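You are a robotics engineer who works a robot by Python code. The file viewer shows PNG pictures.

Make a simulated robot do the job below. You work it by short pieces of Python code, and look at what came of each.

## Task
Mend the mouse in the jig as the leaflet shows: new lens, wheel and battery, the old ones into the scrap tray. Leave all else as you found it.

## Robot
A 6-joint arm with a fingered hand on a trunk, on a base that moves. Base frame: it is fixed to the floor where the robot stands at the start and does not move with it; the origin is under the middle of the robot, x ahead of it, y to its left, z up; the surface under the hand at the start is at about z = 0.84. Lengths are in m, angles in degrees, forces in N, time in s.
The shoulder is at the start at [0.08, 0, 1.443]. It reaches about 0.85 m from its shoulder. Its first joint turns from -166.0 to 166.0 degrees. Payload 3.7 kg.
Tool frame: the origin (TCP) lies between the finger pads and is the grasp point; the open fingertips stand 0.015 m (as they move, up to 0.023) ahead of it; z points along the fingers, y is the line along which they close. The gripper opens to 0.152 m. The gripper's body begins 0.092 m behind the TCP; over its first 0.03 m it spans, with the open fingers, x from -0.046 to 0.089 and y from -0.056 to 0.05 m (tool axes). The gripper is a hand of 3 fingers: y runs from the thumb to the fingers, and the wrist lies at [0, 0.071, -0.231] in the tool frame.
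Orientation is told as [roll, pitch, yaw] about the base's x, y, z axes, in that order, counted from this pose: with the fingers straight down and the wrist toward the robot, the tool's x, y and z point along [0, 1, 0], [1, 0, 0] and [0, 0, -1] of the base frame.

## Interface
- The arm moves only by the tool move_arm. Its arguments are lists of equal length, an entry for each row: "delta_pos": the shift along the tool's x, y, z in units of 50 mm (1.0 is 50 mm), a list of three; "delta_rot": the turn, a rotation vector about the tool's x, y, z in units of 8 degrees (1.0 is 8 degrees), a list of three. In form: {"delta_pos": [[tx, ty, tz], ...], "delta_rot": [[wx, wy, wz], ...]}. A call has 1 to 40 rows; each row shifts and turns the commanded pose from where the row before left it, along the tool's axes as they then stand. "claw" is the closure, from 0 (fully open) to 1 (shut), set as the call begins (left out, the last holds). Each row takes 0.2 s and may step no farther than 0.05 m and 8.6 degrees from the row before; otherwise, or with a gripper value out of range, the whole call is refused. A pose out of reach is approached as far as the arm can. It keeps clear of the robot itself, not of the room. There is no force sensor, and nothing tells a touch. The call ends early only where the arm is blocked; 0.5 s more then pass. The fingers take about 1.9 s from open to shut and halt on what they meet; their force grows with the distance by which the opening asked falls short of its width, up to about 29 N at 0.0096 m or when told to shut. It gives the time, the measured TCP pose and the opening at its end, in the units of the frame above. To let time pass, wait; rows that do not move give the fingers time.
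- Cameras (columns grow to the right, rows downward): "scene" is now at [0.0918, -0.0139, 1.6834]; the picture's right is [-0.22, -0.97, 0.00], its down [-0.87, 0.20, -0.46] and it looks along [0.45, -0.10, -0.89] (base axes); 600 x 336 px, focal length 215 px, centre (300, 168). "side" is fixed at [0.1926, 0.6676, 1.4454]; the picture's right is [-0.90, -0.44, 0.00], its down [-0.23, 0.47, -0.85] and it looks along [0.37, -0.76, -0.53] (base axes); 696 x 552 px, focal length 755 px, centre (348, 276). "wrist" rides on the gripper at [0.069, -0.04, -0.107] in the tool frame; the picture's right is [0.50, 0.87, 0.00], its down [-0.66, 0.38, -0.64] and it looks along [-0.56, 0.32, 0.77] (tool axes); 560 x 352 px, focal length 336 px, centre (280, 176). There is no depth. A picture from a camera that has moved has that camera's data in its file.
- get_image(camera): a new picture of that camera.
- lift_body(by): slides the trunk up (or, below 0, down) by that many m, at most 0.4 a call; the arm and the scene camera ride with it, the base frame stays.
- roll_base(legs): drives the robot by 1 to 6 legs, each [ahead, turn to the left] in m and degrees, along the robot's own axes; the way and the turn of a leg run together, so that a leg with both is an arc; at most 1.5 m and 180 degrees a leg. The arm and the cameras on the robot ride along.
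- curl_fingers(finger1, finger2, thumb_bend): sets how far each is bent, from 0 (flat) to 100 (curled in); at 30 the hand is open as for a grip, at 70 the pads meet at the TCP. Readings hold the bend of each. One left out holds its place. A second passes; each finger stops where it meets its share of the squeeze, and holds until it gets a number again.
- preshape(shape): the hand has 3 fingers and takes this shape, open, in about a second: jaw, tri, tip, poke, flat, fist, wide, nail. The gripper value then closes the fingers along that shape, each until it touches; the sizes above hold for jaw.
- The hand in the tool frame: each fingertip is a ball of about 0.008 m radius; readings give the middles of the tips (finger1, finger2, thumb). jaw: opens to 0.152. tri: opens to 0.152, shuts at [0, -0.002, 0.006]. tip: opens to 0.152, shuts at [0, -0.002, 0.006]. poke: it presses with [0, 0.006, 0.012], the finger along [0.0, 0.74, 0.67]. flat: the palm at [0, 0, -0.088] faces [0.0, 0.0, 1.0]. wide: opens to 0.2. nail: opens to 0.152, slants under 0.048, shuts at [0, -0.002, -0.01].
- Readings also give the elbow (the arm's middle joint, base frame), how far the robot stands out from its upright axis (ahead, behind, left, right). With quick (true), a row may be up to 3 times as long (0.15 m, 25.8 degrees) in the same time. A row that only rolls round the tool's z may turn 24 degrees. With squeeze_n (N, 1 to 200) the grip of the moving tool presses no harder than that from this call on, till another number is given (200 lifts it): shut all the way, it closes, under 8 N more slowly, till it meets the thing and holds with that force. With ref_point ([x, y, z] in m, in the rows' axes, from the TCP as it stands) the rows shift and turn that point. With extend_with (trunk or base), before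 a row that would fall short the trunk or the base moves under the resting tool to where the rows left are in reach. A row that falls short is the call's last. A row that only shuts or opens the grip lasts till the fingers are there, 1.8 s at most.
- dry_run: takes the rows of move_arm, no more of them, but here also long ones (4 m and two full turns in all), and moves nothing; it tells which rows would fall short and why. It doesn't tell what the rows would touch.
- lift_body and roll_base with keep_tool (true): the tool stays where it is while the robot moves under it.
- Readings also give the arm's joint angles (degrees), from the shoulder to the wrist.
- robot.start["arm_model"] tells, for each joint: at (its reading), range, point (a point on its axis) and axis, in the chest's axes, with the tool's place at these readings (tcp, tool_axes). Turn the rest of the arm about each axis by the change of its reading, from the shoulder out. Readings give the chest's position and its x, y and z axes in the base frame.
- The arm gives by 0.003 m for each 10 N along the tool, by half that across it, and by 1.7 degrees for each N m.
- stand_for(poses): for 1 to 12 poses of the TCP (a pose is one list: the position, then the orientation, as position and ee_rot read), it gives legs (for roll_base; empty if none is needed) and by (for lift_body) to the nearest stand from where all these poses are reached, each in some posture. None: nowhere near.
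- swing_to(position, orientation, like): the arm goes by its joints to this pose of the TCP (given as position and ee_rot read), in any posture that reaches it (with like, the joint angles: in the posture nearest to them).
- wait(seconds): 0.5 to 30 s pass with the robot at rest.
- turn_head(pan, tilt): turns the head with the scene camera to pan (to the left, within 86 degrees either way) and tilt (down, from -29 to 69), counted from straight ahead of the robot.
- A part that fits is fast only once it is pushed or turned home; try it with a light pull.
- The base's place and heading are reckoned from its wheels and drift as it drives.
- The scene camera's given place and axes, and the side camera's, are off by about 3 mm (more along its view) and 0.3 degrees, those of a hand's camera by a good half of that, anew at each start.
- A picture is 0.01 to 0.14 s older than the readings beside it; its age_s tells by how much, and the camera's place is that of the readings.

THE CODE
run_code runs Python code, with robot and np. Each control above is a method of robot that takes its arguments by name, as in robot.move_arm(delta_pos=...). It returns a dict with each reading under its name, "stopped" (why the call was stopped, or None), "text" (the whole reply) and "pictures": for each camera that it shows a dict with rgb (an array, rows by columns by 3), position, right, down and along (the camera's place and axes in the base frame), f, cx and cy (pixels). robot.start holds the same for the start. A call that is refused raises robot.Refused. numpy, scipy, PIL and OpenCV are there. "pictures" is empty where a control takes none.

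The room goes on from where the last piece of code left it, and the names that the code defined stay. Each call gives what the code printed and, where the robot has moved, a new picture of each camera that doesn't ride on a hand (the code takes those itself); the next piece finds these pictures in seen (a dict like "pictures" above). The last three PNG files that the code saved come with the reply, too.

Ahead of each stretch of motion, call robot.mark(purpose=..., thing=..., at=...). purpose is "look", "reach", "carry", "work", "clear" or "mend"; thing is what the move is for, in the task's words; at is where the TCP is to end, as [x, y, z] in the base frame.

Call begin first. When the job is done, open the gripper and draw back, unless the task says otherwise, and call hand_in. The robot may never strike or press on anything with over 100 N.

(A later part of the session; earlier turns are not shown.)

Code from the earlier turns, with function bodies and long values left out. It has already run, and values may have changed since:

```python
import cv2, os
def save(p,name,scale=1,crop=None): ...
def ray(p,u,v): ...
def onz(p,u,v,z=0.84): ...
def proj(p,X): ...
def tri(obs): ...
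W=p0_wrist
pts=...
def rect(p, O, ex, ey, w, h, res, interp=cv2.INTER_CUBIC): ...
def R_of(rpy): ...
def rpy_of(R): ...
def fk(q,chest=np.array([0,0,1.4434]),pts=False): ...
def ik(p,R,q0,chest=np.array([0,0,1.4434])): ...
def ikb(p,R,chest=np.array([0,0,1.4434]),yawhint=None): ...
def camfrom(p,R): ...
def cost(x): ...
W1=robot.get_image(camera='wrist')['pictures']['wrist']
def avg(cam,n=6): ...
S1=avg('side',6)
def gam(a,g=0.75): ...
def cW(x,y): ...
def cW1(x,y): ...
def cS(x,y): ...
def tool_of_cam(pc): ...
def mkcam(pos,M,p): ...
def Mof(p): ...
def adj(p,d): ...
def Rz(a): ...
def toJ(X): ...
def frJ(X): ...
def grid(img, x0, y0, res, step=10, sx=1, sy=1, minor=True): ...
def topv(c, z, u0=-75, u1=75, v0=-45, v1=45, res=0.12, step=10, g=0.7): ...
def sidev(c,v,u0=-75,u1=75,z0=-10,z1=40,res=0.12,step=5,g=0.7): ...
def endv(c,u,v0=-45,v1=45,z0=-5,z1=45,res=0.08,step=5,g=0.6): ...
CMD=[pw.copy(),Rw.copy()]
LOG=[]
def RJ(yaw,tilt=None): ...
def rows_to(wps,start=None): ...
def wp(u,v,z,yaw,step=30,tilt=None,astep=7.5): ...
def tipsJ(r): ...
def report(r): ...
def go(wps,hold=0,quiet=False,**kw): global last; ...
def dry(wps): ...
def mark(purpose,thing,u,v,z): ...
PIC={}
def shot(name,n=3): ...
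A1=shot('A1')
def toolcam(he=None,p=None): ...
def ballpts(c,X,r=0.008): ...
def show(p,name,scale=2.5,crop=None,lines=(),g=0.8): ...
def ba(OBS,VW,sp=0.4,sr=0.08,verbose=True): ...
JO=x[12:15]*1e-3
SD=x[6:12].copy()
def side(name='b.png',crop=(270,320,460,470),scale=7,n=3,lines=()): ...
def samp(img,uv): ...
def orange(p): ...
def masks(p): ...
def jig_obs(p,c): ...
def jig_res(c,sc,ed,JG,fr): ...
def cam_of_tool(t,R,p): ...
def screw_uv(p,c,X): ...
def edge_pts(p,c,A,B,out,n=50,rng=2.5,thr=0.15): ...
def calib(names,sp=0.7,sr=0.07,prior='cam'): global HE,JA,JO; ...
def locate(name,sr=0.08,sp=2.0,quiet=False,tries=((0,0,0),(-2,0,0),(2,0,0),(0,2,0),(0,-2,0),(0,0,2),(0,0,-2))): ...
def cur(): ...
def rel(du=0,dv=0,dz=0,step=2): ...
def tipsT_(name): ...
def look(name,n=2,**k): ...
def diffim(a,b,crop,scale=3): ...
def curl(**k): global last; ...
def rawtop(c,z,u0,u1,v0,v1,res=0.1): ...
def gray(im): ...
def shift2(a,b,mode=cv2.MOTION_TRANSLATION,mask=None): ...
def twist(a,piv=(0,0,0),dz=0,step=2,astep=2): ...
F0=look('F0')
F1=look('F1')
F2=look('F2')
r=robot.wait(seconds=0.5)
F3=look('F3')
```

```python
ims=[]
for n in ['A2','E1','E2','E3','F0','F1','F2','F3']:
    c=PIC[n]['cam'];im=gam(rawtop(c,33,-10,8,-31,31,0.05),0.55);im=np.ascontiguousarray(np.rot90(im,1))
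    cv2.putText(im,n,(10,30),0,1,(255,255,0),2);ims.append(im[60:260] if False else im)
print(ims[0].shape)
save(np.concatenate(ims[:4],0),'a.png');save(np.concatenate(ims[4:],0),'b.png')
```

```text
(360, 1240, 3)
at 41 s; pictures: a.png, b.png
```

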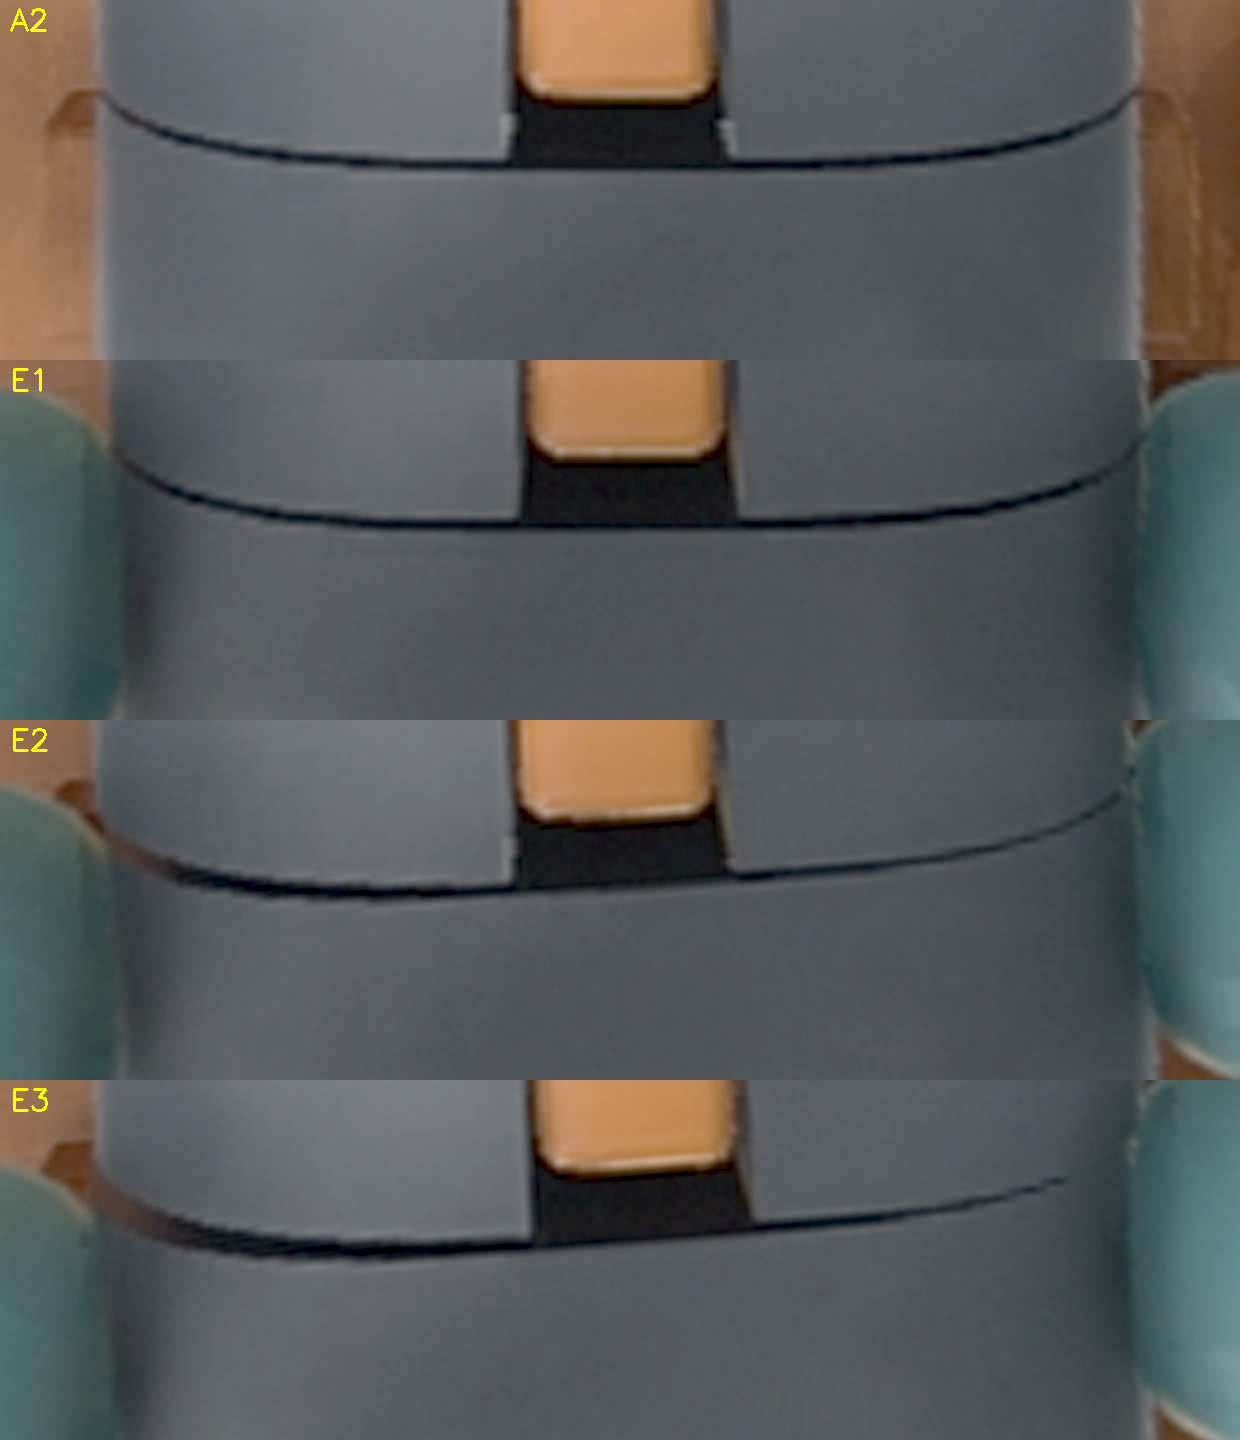

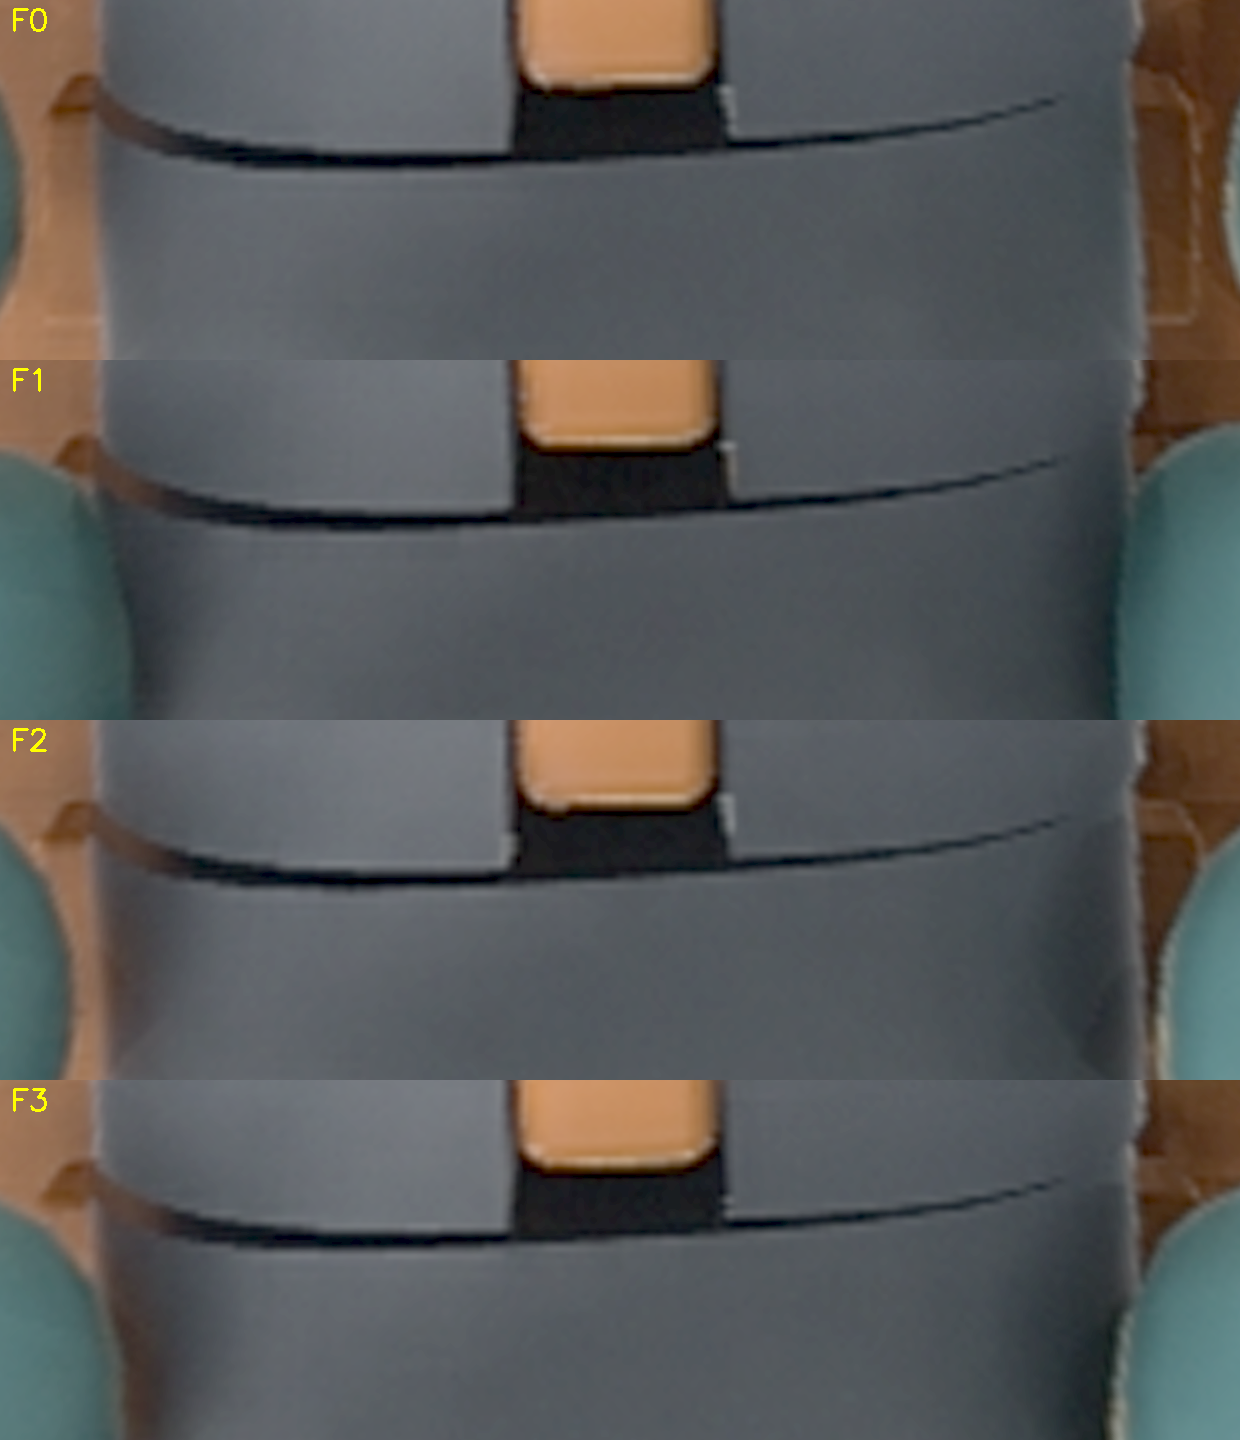

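```python
mark('reach','mouse cover',-32,-1.7,29.6)
r=curl(finger1=50.5,thumb_bend=50.5,finger2=54)
r=go([wp(-32.2,-1.7,29.6,-117,3)])
G0=look('G0')
r=curl(finger1=54.4,thumb_bend=54.4,finger2=57.6)
r=go([],hold=1)
G1=look('G1')
mark('work','mouse cover',-32,1.5,35)
r=go([rel(0,0,2.5,1.3),twist(-6.5,(-8,0,0),dz=2.5,astep=1.1)])
G2=look('G2',sr=0.5)
save(np.concatenate([show(G1,None,3,(50,0,520,240)),show(G2,None,3,(50,0,520,240))]),'a.png')
SG2=side('c.png')
```

```text
t 42.0 stop None | cmdJ [-30.   -0.6  37.5] measJ [-30.6  -0.9  37.4] rot err [-0.  -0.1  0.1] 
  grip 0.065 fingers bend [50.0, 54.0, 50.0] tip r [46.2 38.1 45.8] tip z [6.1 6.1 5.6] 
  q [-2.2, 3.8, 0.0, 97.0, 29.0, -72.8, 132.1] chest [-0.0011, -0.0006, 1.4418]
t 42.9 stop None | cmdJ [-32.2  -1.7  29.6] measJ [-32.8  -1.   30.6] rot err [-0.  -0.2  0.1] 
  grip 0.065 fingers bend [50.0, 54.0, 50.0] tip r [46.2 38.1 45.8] tip z [6.1 6.1 5.6] 
  q [-1.7, 3.7, 0.0, 95.5, 30.9, -73.2, 128.0] chest [-0.0011, -0.0006, 1.4418]
G0 cmd [-32.2  -1.7  29.6] true [-33.73  -1.02  29.14] true-cmd [-1.53  0.68 -0.46] rot [0.05 0.01 0.07] n 2 58 rms 0.6
[[-8.8, -39.9, 23.0], [-71.8, -3.0, 23.0], [-13.0, 39.8, 23.6]]
t 44.1 stop None | cmdJ [-32.2  -1.7  29.6] measJ [-32.2  -1.8  30.3] rot err [ 0.  -0.4  0.2] 
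  grip 0.0528 fingers bend [53.0, 57.0, 55.0] tip r [39.2 33.1 39.1] tip z [7.1 6.6 7.2] 
  q [-1.7, 3.7, 0.0, 95.7, 30.9, -73.2, 128.1] chest [-0.0011, -0.0004, 1.4418]
t 44.4 stop None | cmdJ [-32.2  -1.7  29.6] measJ [-32.2  -1.8  30.1] rot err [ 0.  -0.4  0.2] 
  grip 0.0527 fingers bend [53.0, 57.0, 54.0] tip r [39.2 33.1 39.1] tip z [7.1 6.6 7.2] 
  q [-1.7, 3.7, 0.0, 95.7, 30.8, -73.2, 128.1] chest [-0.001, -0.0005, 1.4418]
G1 cmd [-32.2  -1.7  29.6] true [-32.97  -0.48  30.04] true-cmd [-0.77  1.22  0.44] rot [ 0.04 -0.01  0.11] n 2 56 rms 0.49
[[-12.3, -33.7, 22.9], [-66.0, -2.6, 23.4], [-15.0, 34.3, 22.9]]
t 46.3 stop None | cmdJ [-32.2   1.1  32.1] measJ [-33.1   0.8  31.8] rot err [ 0.3  0.1 -0. ] 
  grip 0.0522 fingers bend [54.0, 57.0, 55.0] tip r [39.2 32.1 38. ] tip z [7.1 5.4 6.2] 
  q [-2.9, 3.0, 0.0, 96.8, 27.4, -70.0, 135.6] chest [-0.001, -0.0002, 1.4418]
G2 cmd [-32.2   1.1  32.1] true [-33.18   1.95  31.15] true-cmd [-0.95  0.9  -0.95] rot [ 0.22  0.18 -0.07] n 2 56 rms 0.65
[[-16.5, -33.5, 23.9], [-65.2, 4.4, 25.9], [-12.5, 33.9, 25.0]]
at 46 s; pictures: scene, side, a.png, c.png
```

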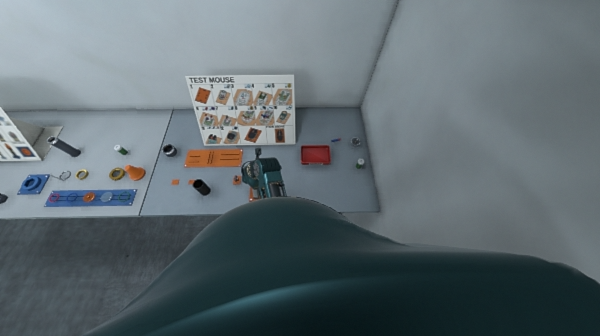

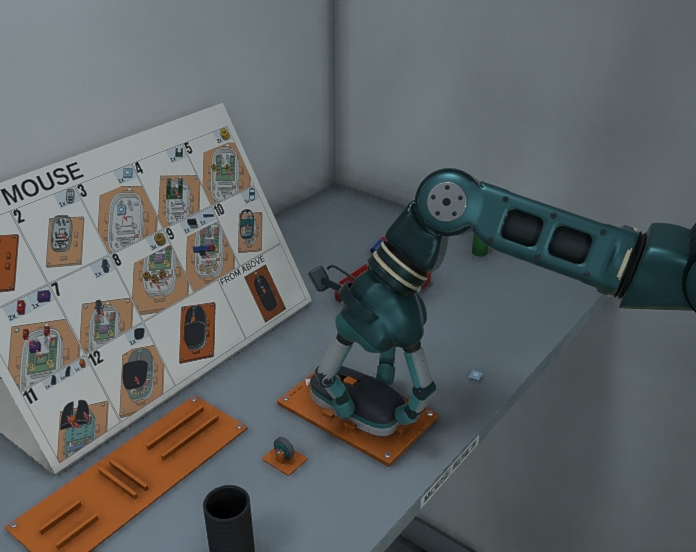

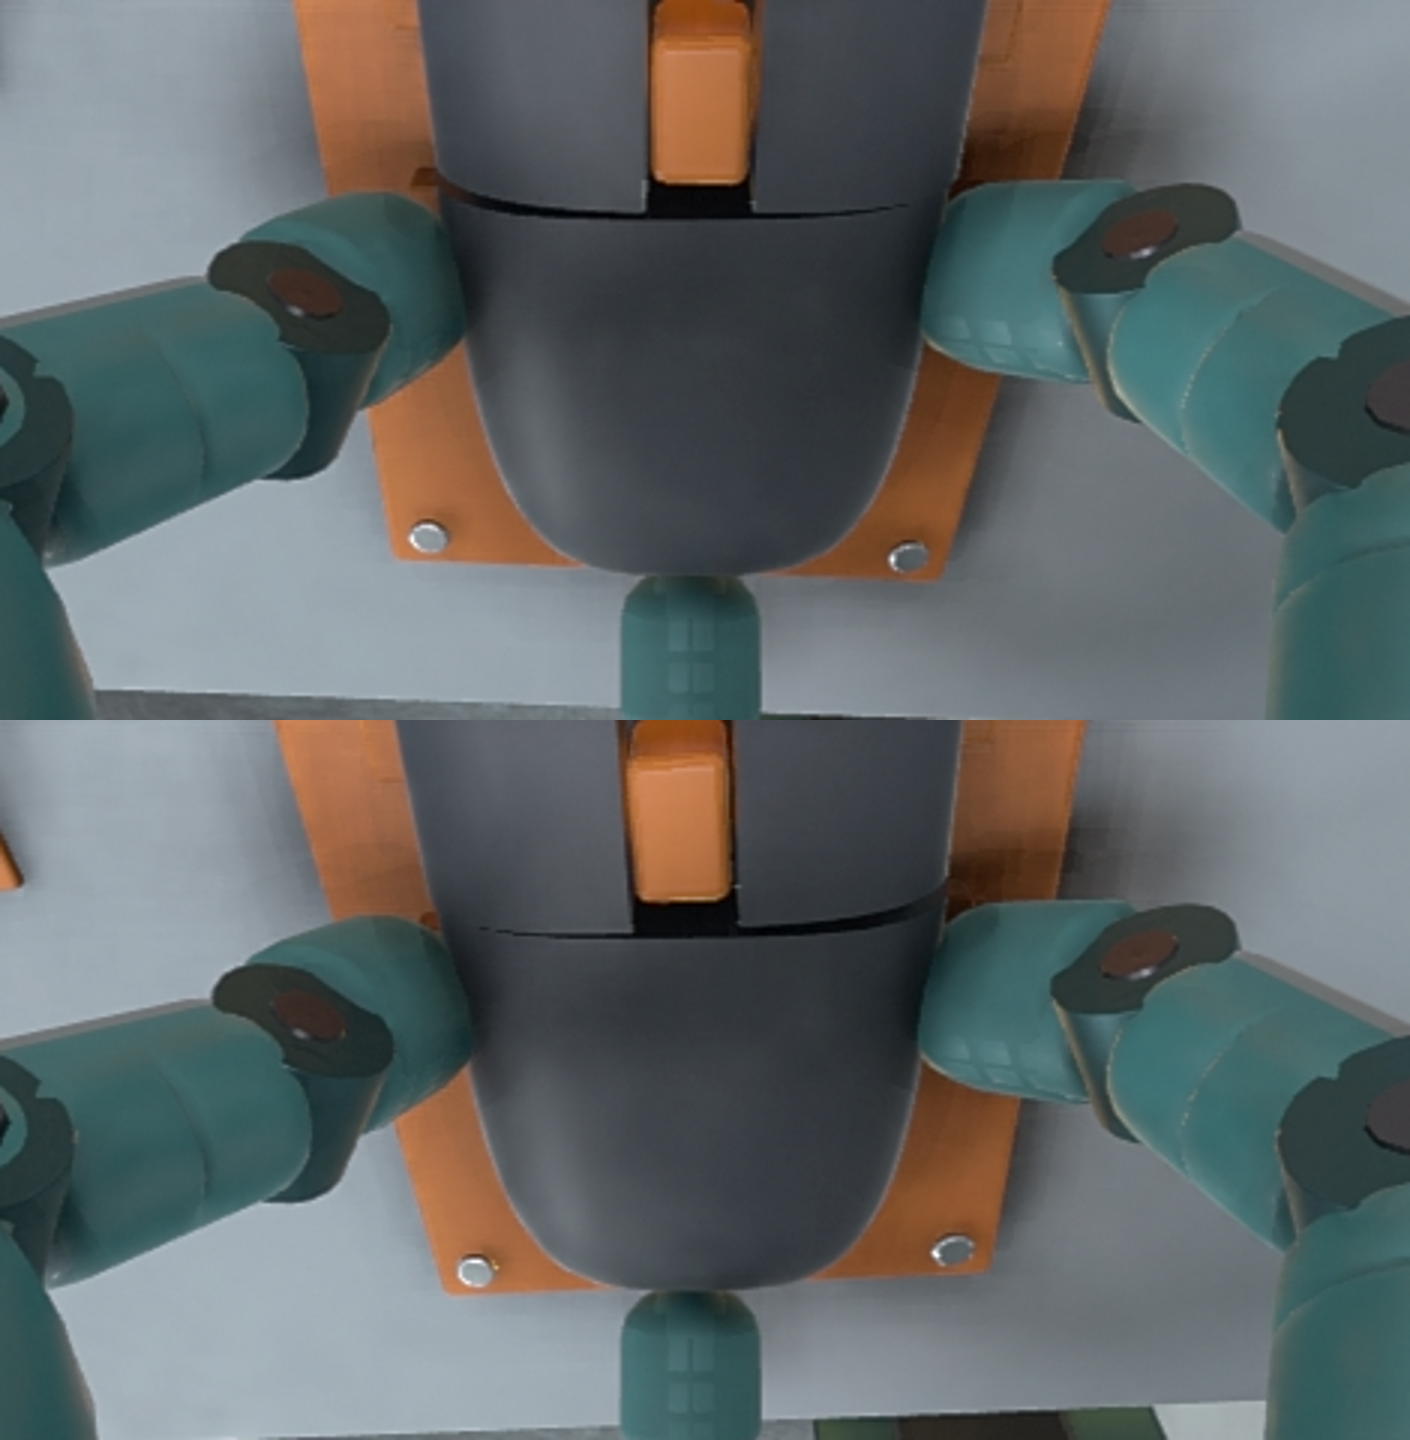

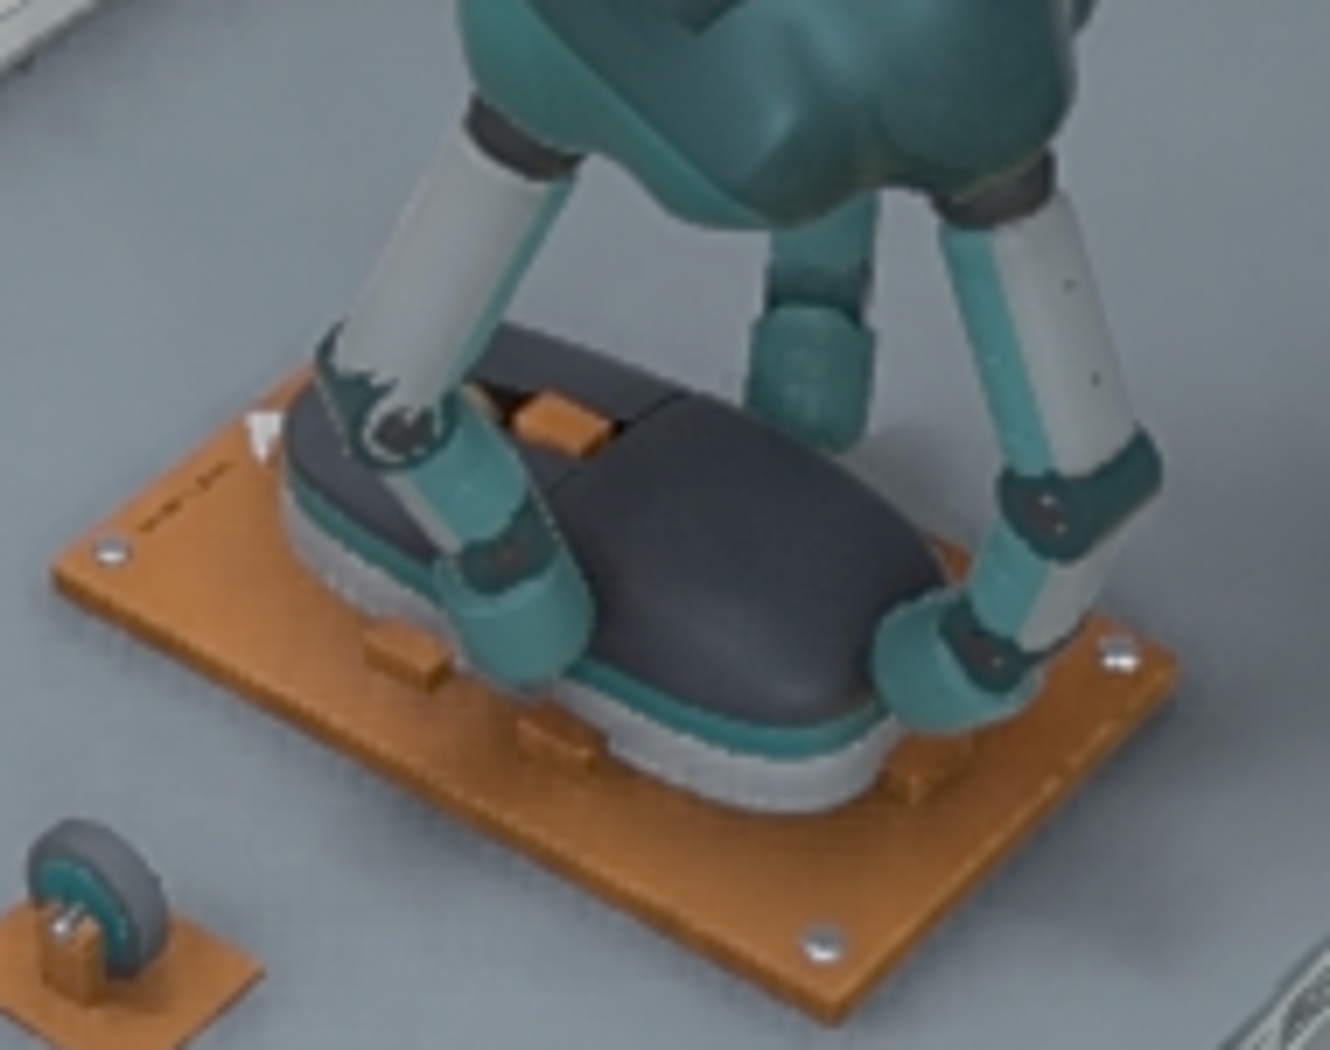

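```python
r=go([twist(-1.0,(-8,0,0),dz=3,step=1.0)])
G3=look('G3',sr=0.5)
save(np.concatenate([show(G2,None,3,(50,0,520,240)),show(G3,None,3,(50,0,520,240))]),'a.png')
SG3=side('c.png')
save(diffim(SG2,SG3,(270,345,450,470),7),'b.png')
```

```text
t 47.4 stop None | cmdJ [-32.2   1.5  35.1] measJ [-32.5   1.1  34.7] rot err [0.  0.2 0.4] 
  grip 0.0518 fingers bend [53.0, 57.0, 55.0] tip r [39.2 32.1 38. ] tip z [7.1 5.4 6.2] 
  q [-3.3, 3.0, 0.0, 97.5, 26.5, -70.4, 137.1] chest [-0.0011, -0.0006, 1.4418]
G3 cmd [-32.2   1.5  35.1] true [-33.64   2.12  34.27] true-cmd [-1.42  0.65 -0.83] rot [-0.    0.22  0.24] n 2 54 rms 0.53
[[-17.4, -33.5, 27.1], [-65.6, 4.9, 29.0], [-12.6, 33.8, 28.0]]
at 47 s; pictures: scene, side, a.png, c.png, b.png
```

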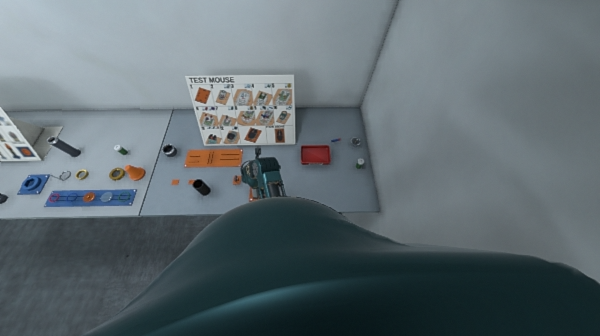

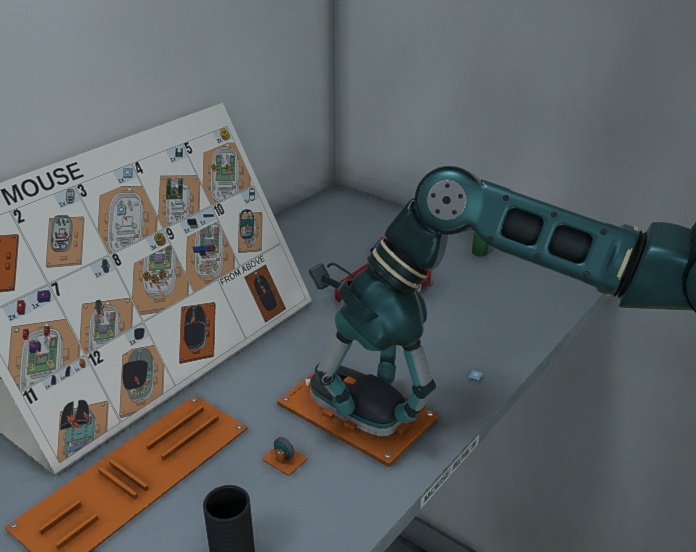

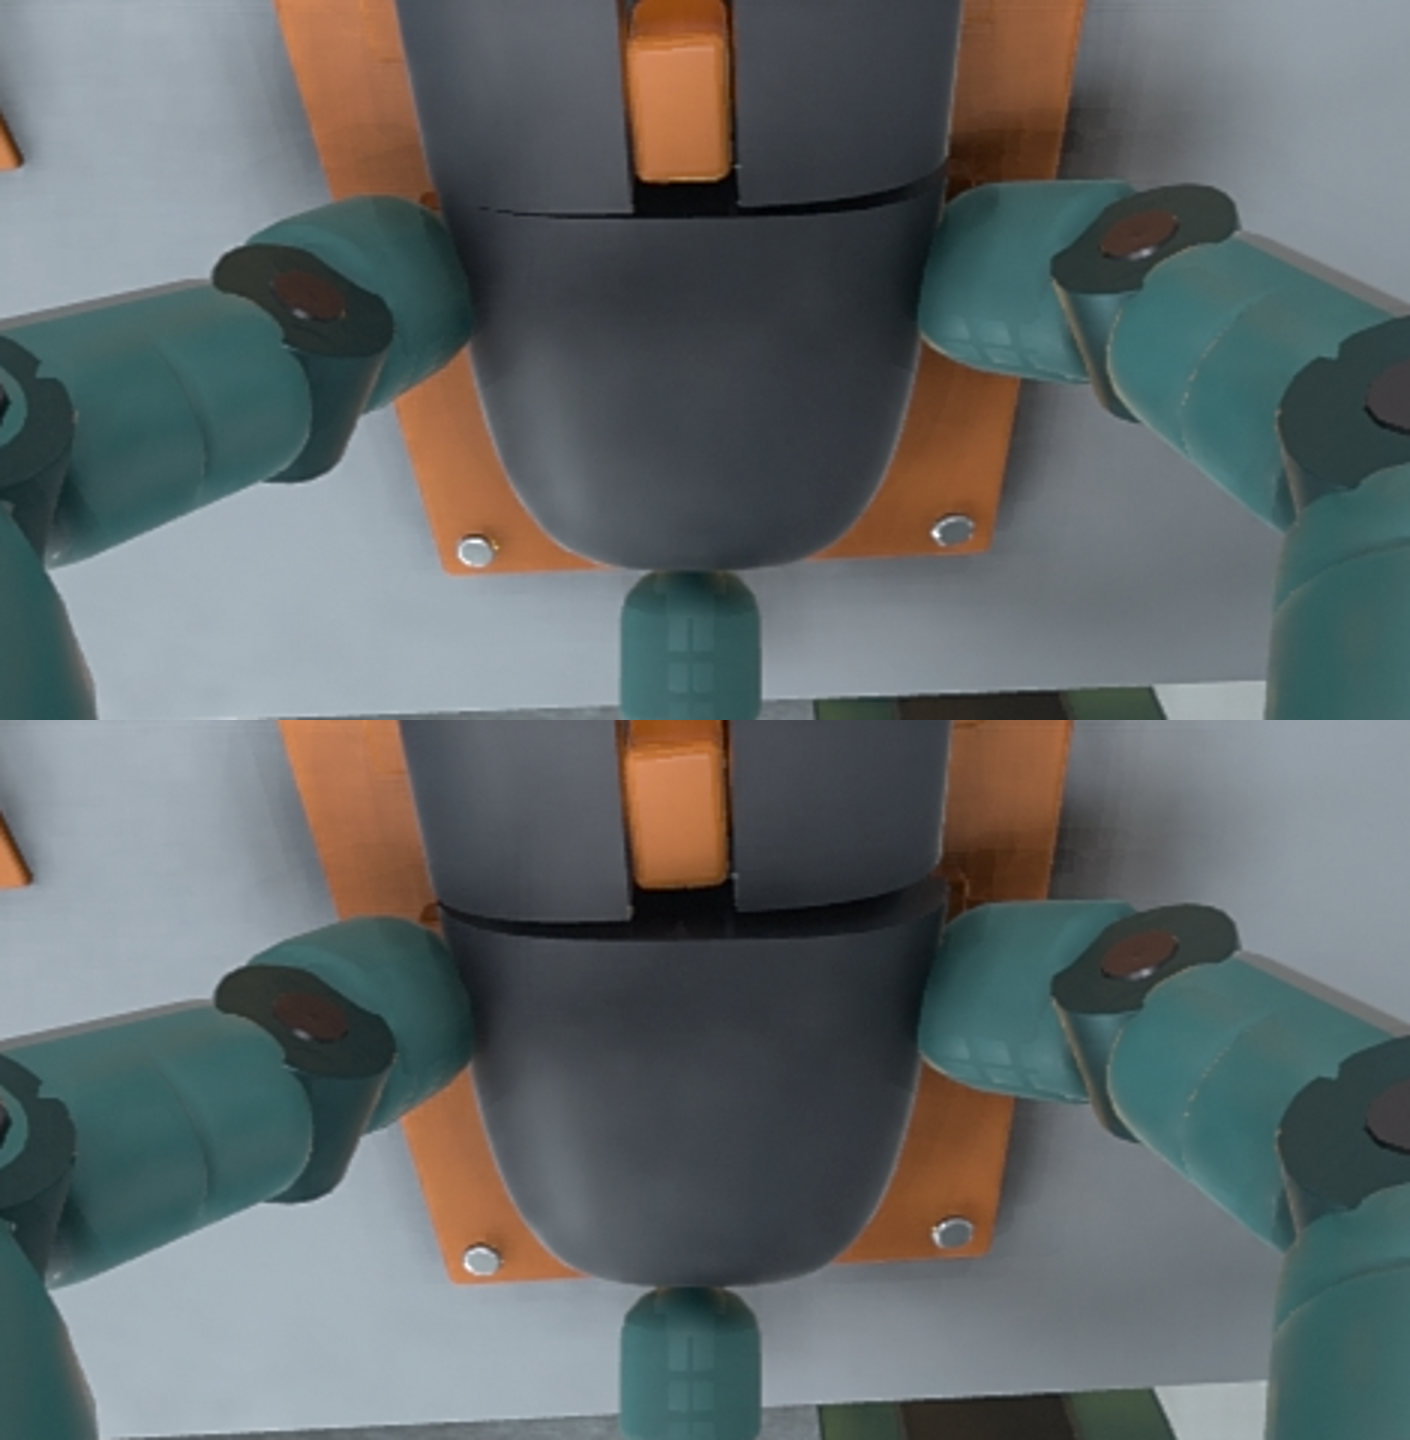

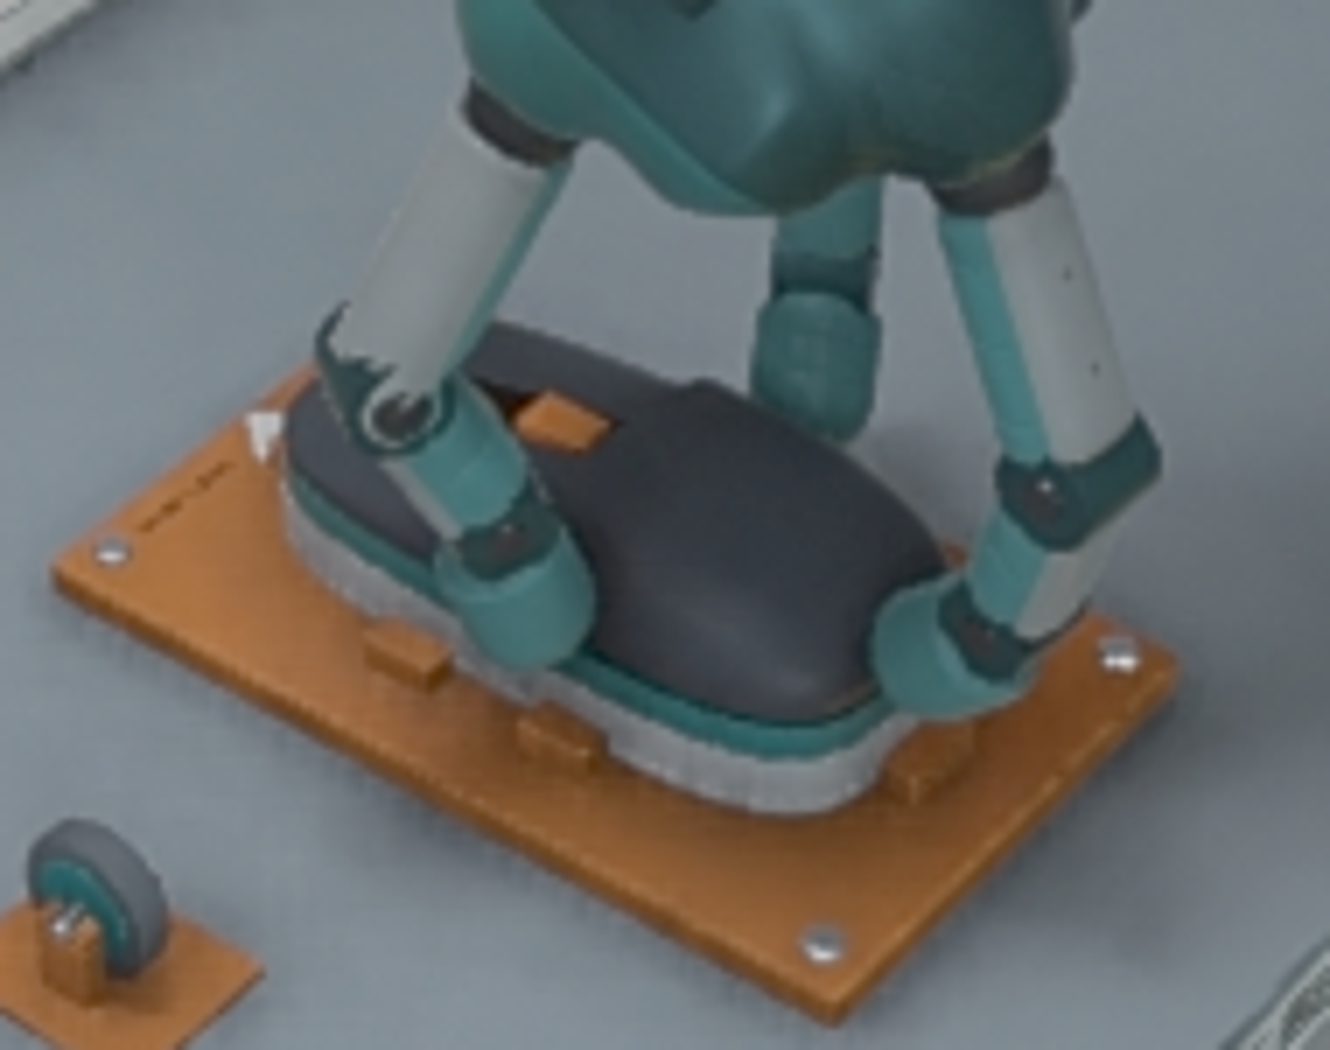

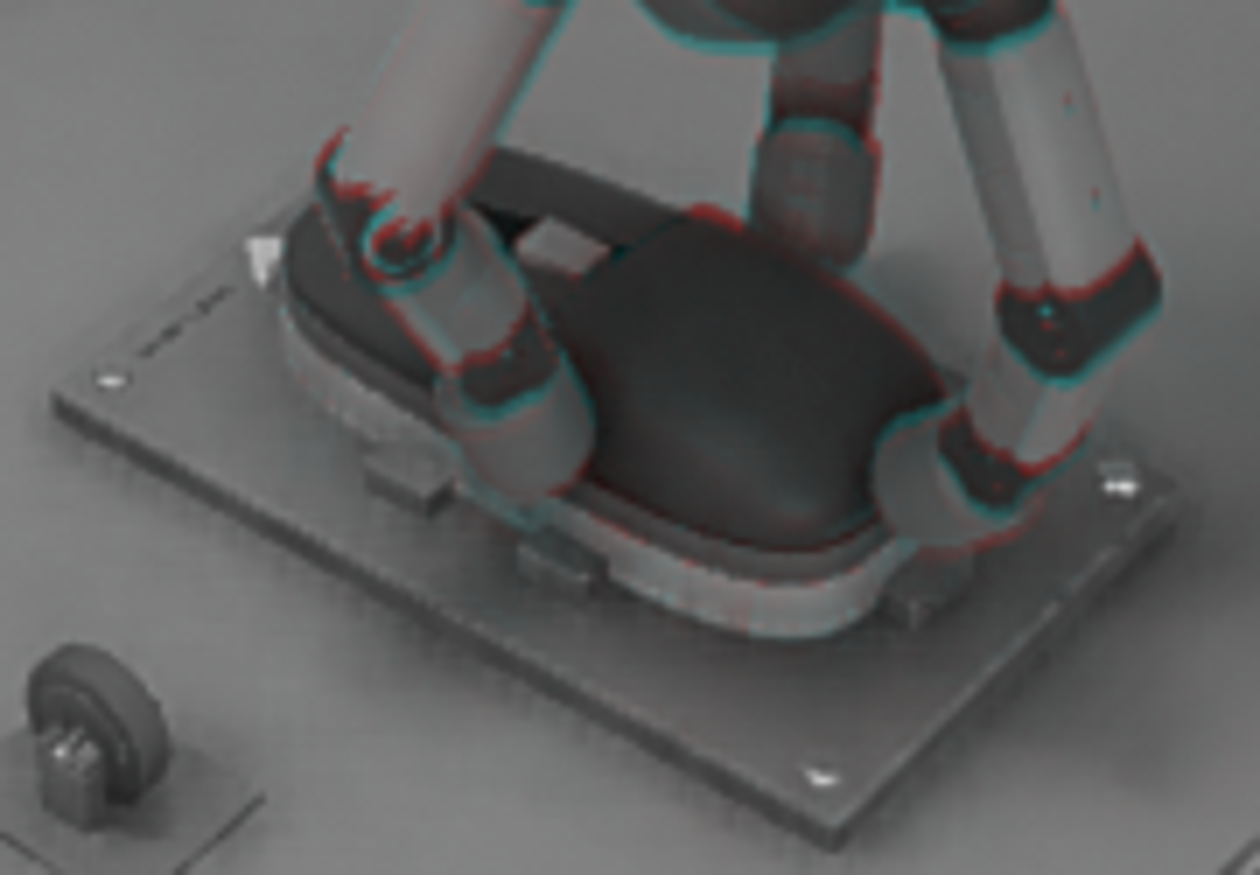

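```python
mark('carry','mouse cover',-32,0,48)
r=go([twist(3.5,(-28,0,0),dz=12,step=2.0)])
G4=look('G4',sr=0.2)
show(G4,'a.png',3,(50,0,520,260),g=0.6)
SG4=side('c.png')
```

```text
t 49.3 stop None | cmdJ [-32.3   1.2  47.1] measJ [-32.    3.1  46.6] rot err [-0.2  0.1 -0. ] 
  grip 0.0518 fingers bend [53.0, 58.0, 55.0] tip r [39.2 32.1 38. ] tip z [7.1 5.4 6.2] 
  q [-2.9, 3.5, 0.0, 99.5, 27.9, -74.1, 134.8] chest [-0.001, -0.0006, 1.4418]
G4 cmd [-32.3   1.2  47.1] true [-33.5    2.38  46.28] true-cmd [-1.2   1.17 -0.82] rot [-0.08  0.09 -0.03] n 2 44 rms 0.59
[[-15.3, -32.3, 39.2], [-65.6, 3.4, 40.9], [-14.3, 35.1, 40.0]]
at 49 s; pictures: scene, side, a.png, c.png
```

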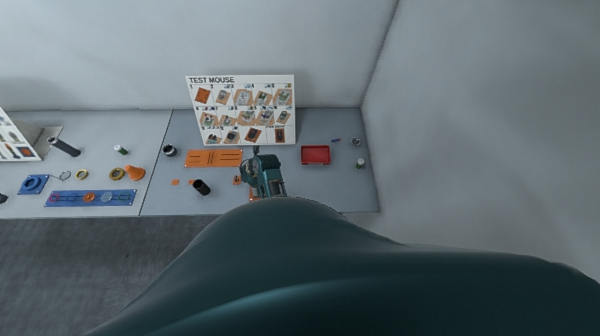

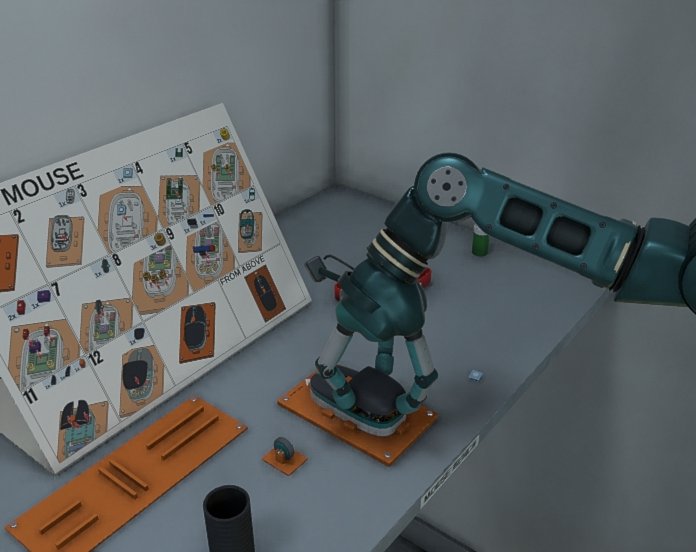

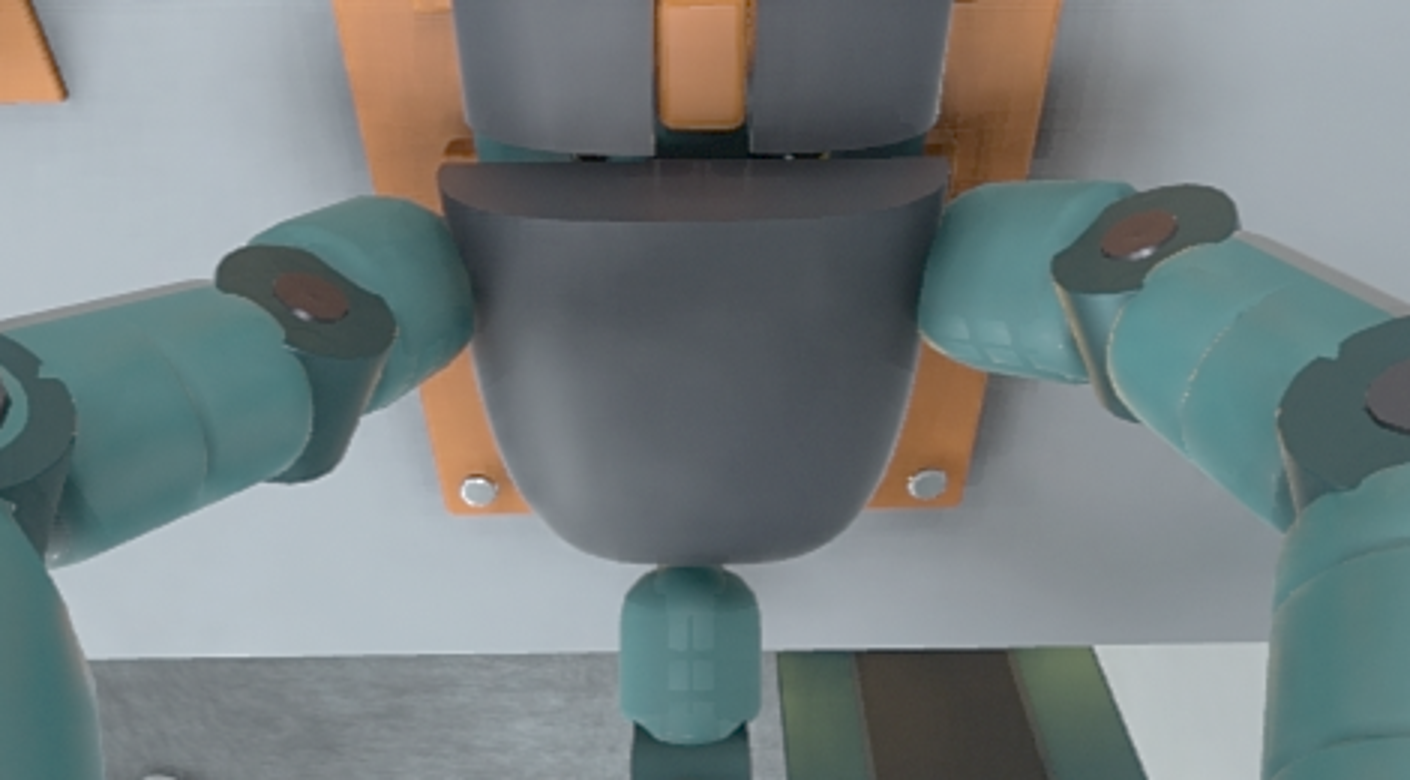

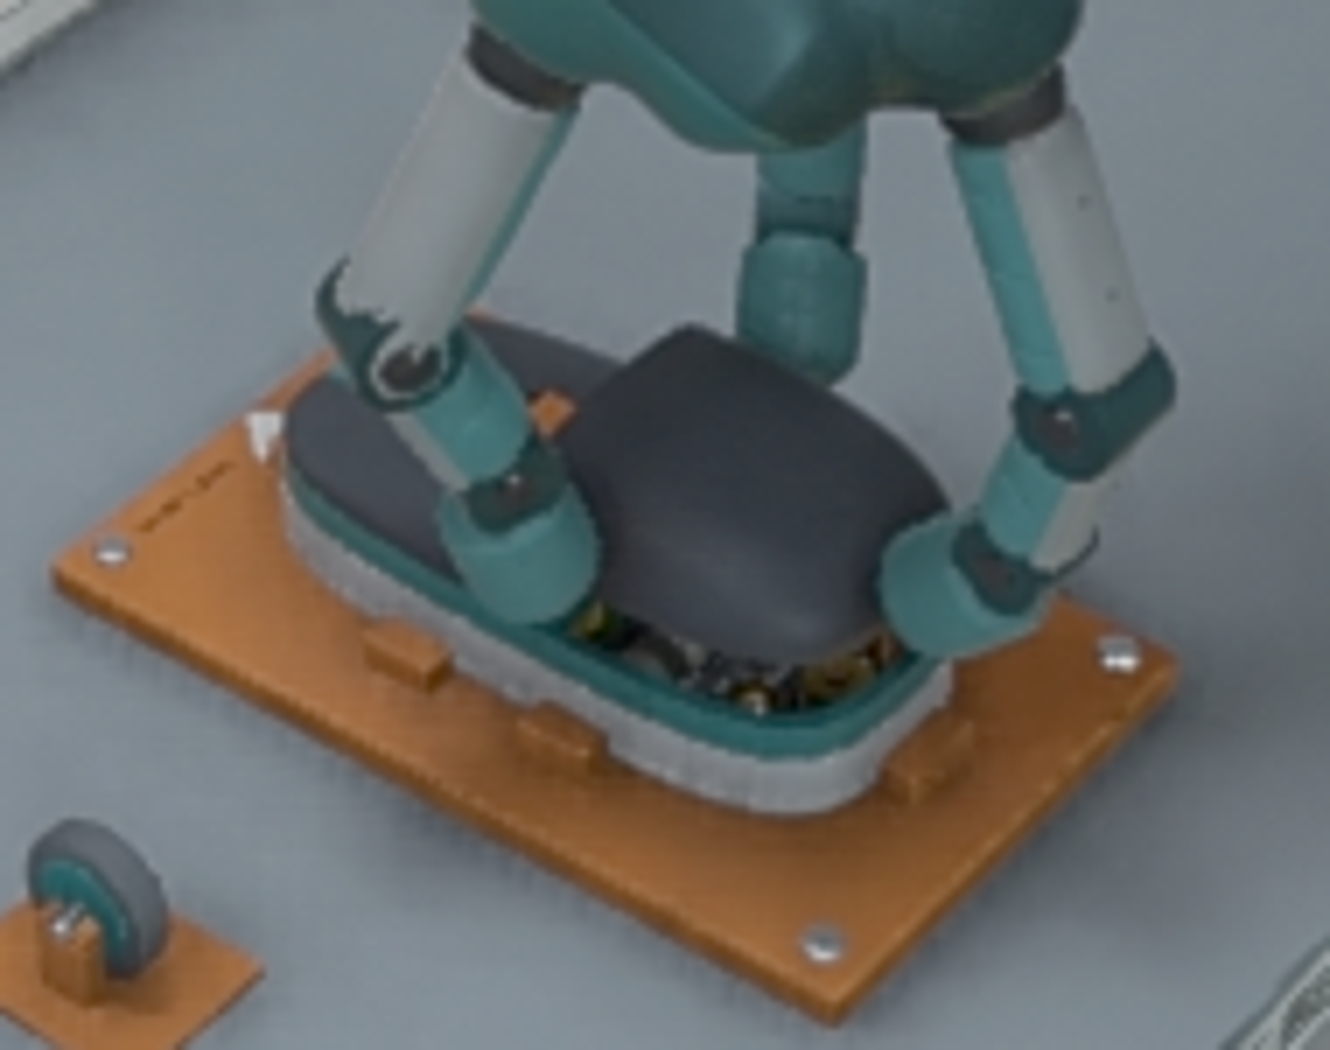

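```python
Sx=adj(S1,SD)
print('rack screws',[np.round(toJ(tri([(Sx,a[0]/2,a[1]/2),(W['cam'],b[0]/2,b[1]/2)])[0]),1) for a,b in[pts['rack r1'],pts['rack r2']]])
print('lens',toJ(tri([(Sx,951/2,749/2),(W['cam'],87/2,325/2)])[0]),toJ(onz(W1['cam'],918/2.5,597/2.5,JO[2]-0.005)))
print('batt',toJ(onz(Sx,757/2,490/2,JO[2]-0.002)),toJ(onz(W['cam'],335/2,597/2,JO[2]-0.002)))
print('edge',toJ(onz(A1['cam'],200,514/2.5,JO[2]-0.0073)))
print('tube',toJ(onz(C1sc,205,192,0.843)) if 'C1sc' in globals() else toJ(onz(p0_scene,140+460/7,130+425/7,0.843)))
print('tray',[np.round(toJ(onz(Sx,u/2,v/2,0.866))) for u,v in [(670,575),(770,507),(862,540),(765,615)]])
tests={'mouse120':([0,0,10],-120),'mouse120hi':([0,0,90],-120),'mouse150':([37,0,20],-150),'mouse90':([37,0,20],-90),'mouse60':([-25,0,15],-60),'mouse180':([-25,0,15],-180),'rack1':([121,144,10],-142),'rack2':([127,240,5],-120),'lens':([-82,-130,0],-120),'lens hi':([-82,-130,70],-120),'batt':([205,-315,5],-130),'tray':([125,-230,25],-120),'frame':([60,-105,5],-120),'wheel':([15,112,20],-150)}
for k,(pj,y) in tests.items():
    s=''
    for cz in[1.44,1.40,1.37,1.34,1.30]:
        q,e=ikb(frJ(pj),RJ(y),np.array([0,0,cz]));s+=' | '+('%4d %4d %4d'%(q[3],q[5],q[6]) if e<0.02 else '      x       ')
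    print('%-10s'%k,s)
```

```text
rack screws [array([ 86.1, 106.7,  -5.4]), array([160.8, 107.5,  -2.2])]
lens [ -78.1335 -140.7973   -4.5266] [ -75.5311 -140.5197   -5.    ]
batt [ 206.8895 -328.6693   -2.    ] [ 208.8255 -326.1394   -2.    ]
edge [-126.4766   58.2399   -7.3   ]
tube [-28.876  235.3038  -7.0414]
tray [array([ 165., -165.,   16.]), array([ 165., -288.,   16.]), array([  84., -290.,   16.]), array([  83., -166.,   16.])]
mouse120    |   85  -67  127 |   93  -74  132 |   99  -80  135 |  104  -85  138 |  110  -93  142
mouse120hi  |  101  -82  136 |  107  -89  140 |  111  -95  143 |  115 -100  146 |  118 -107  150
mouse150    |   83  -56  163 |   91  -64  165 |   97  -70  166 |  101  -76  167 |  107  -84  168
mouse90     |   68  -84   97 |   77  -90  102 |   83  -95  106 |   88 -100  110 |   94 -106  116
mouse60     |   74 -103   76 |   83 -109   82 |   89 -114   86 |       x        |       x       
mouse180    |   94  -61 -149 |  102  -69 -152 |  107  -75 -154 |  112  -81 -156 |  118  -89 -159
rack1       |       x        |   40  -42  165 |   51  -50  167 |   58  -57  168 |   66  -65  169
rack2       |       x        |       x        |       x        |       x        |   22  -47  143
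lens        |   99  -81  107 |  108  -88  112 |  114  -93  116 |  119  -98  120 |  125 -105  126
lens hi     |  114  -93  116 |  121 -100  121 |  125 -105  126 |  130 -111  131 |       x       
batt        |       x        |       x        |       x        |       x        |       x       
tray        |   37  -72   90 |   52  -81   98 |   60  -87  103 |   66  -92  107 |   73  -98  111
frame       |   69  -72  109 |   79  -79  115 |   85  -84  118 |   91  -89  122 |   97  -96  127
wheel       |       x        |       x        |       x        |       x        |       x
at 49 s; pictures: none, as the robot has not moved
```

```python
mark('carry','mouse cover',122,144,32)
r=go([wp(-20,15,70,-122,25),wp(40,85,72,-132,35)])
r=robot.lift_body(by=-0.06,keep_tool=True);LOG.append((CMD[0].copy(),CMD[1].copy(),{a:v for a,v in r.items() if a!='pictures'}));report(r)
H0=look('H0',sr=0.15)
w=[wp(115,138,55,-142,35),wp(122.5,143.5,32,-142,15)]
dry(w)
show(H0,'a.png',2.5)
```

```text
t 50.7 stop None | cmdJ [40. 85. 72.] measJ [40.  87.2 72.3] rot err [-0.1  0.1 -0. ] 
  grip 0.0521 fingers bend [54.0, 58.0, 55.0] tip r [39.2 32.1 38. ] tip z [7.1 5.4 6.2] 
  q [-13.3, 19.2, 0.0, 83.2, 16.1, -65.7, 155.3] chest [-0.0006, -0.0002, 1.4418]
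t 52.2 stop None | cmdJ [40. 85. 72.] measJ [40.6 86.7 73.3] rot err [ 0.1  0.  -0. ] 
  grip 0.0521 fingers bend [54.0, 58.0, 55.0] tip r [39.2 32.1 38. ] tip z [7.1 5.4 6.2] 
  q [-13.3, 21.0, 0.0, 93.1, 15.1, -76.7, 158.5] chest [0.0003, -0.0006, 1.3856]
H0 cmd [40. 85. 72.] true [39.31 87.67 72.04] true-cmd [-0.69  2.67  0.04] rot [ 0.   -0.   -0.11] n 0 63 rms 0.68
[[50.5, 50.1, 64.9], [8.0, 94.8, 66.6], [64.5, 116.1, 65.8]]
5 rows: every row is in reach
fingertips at the last pose, as now bent (base frame): [[0.624, 0.137, 0.875], [0.6, 0.195, 0.876], [0.661, 0.193, 0.876]]
at 52 s; pictures: scene, side, a.png
```

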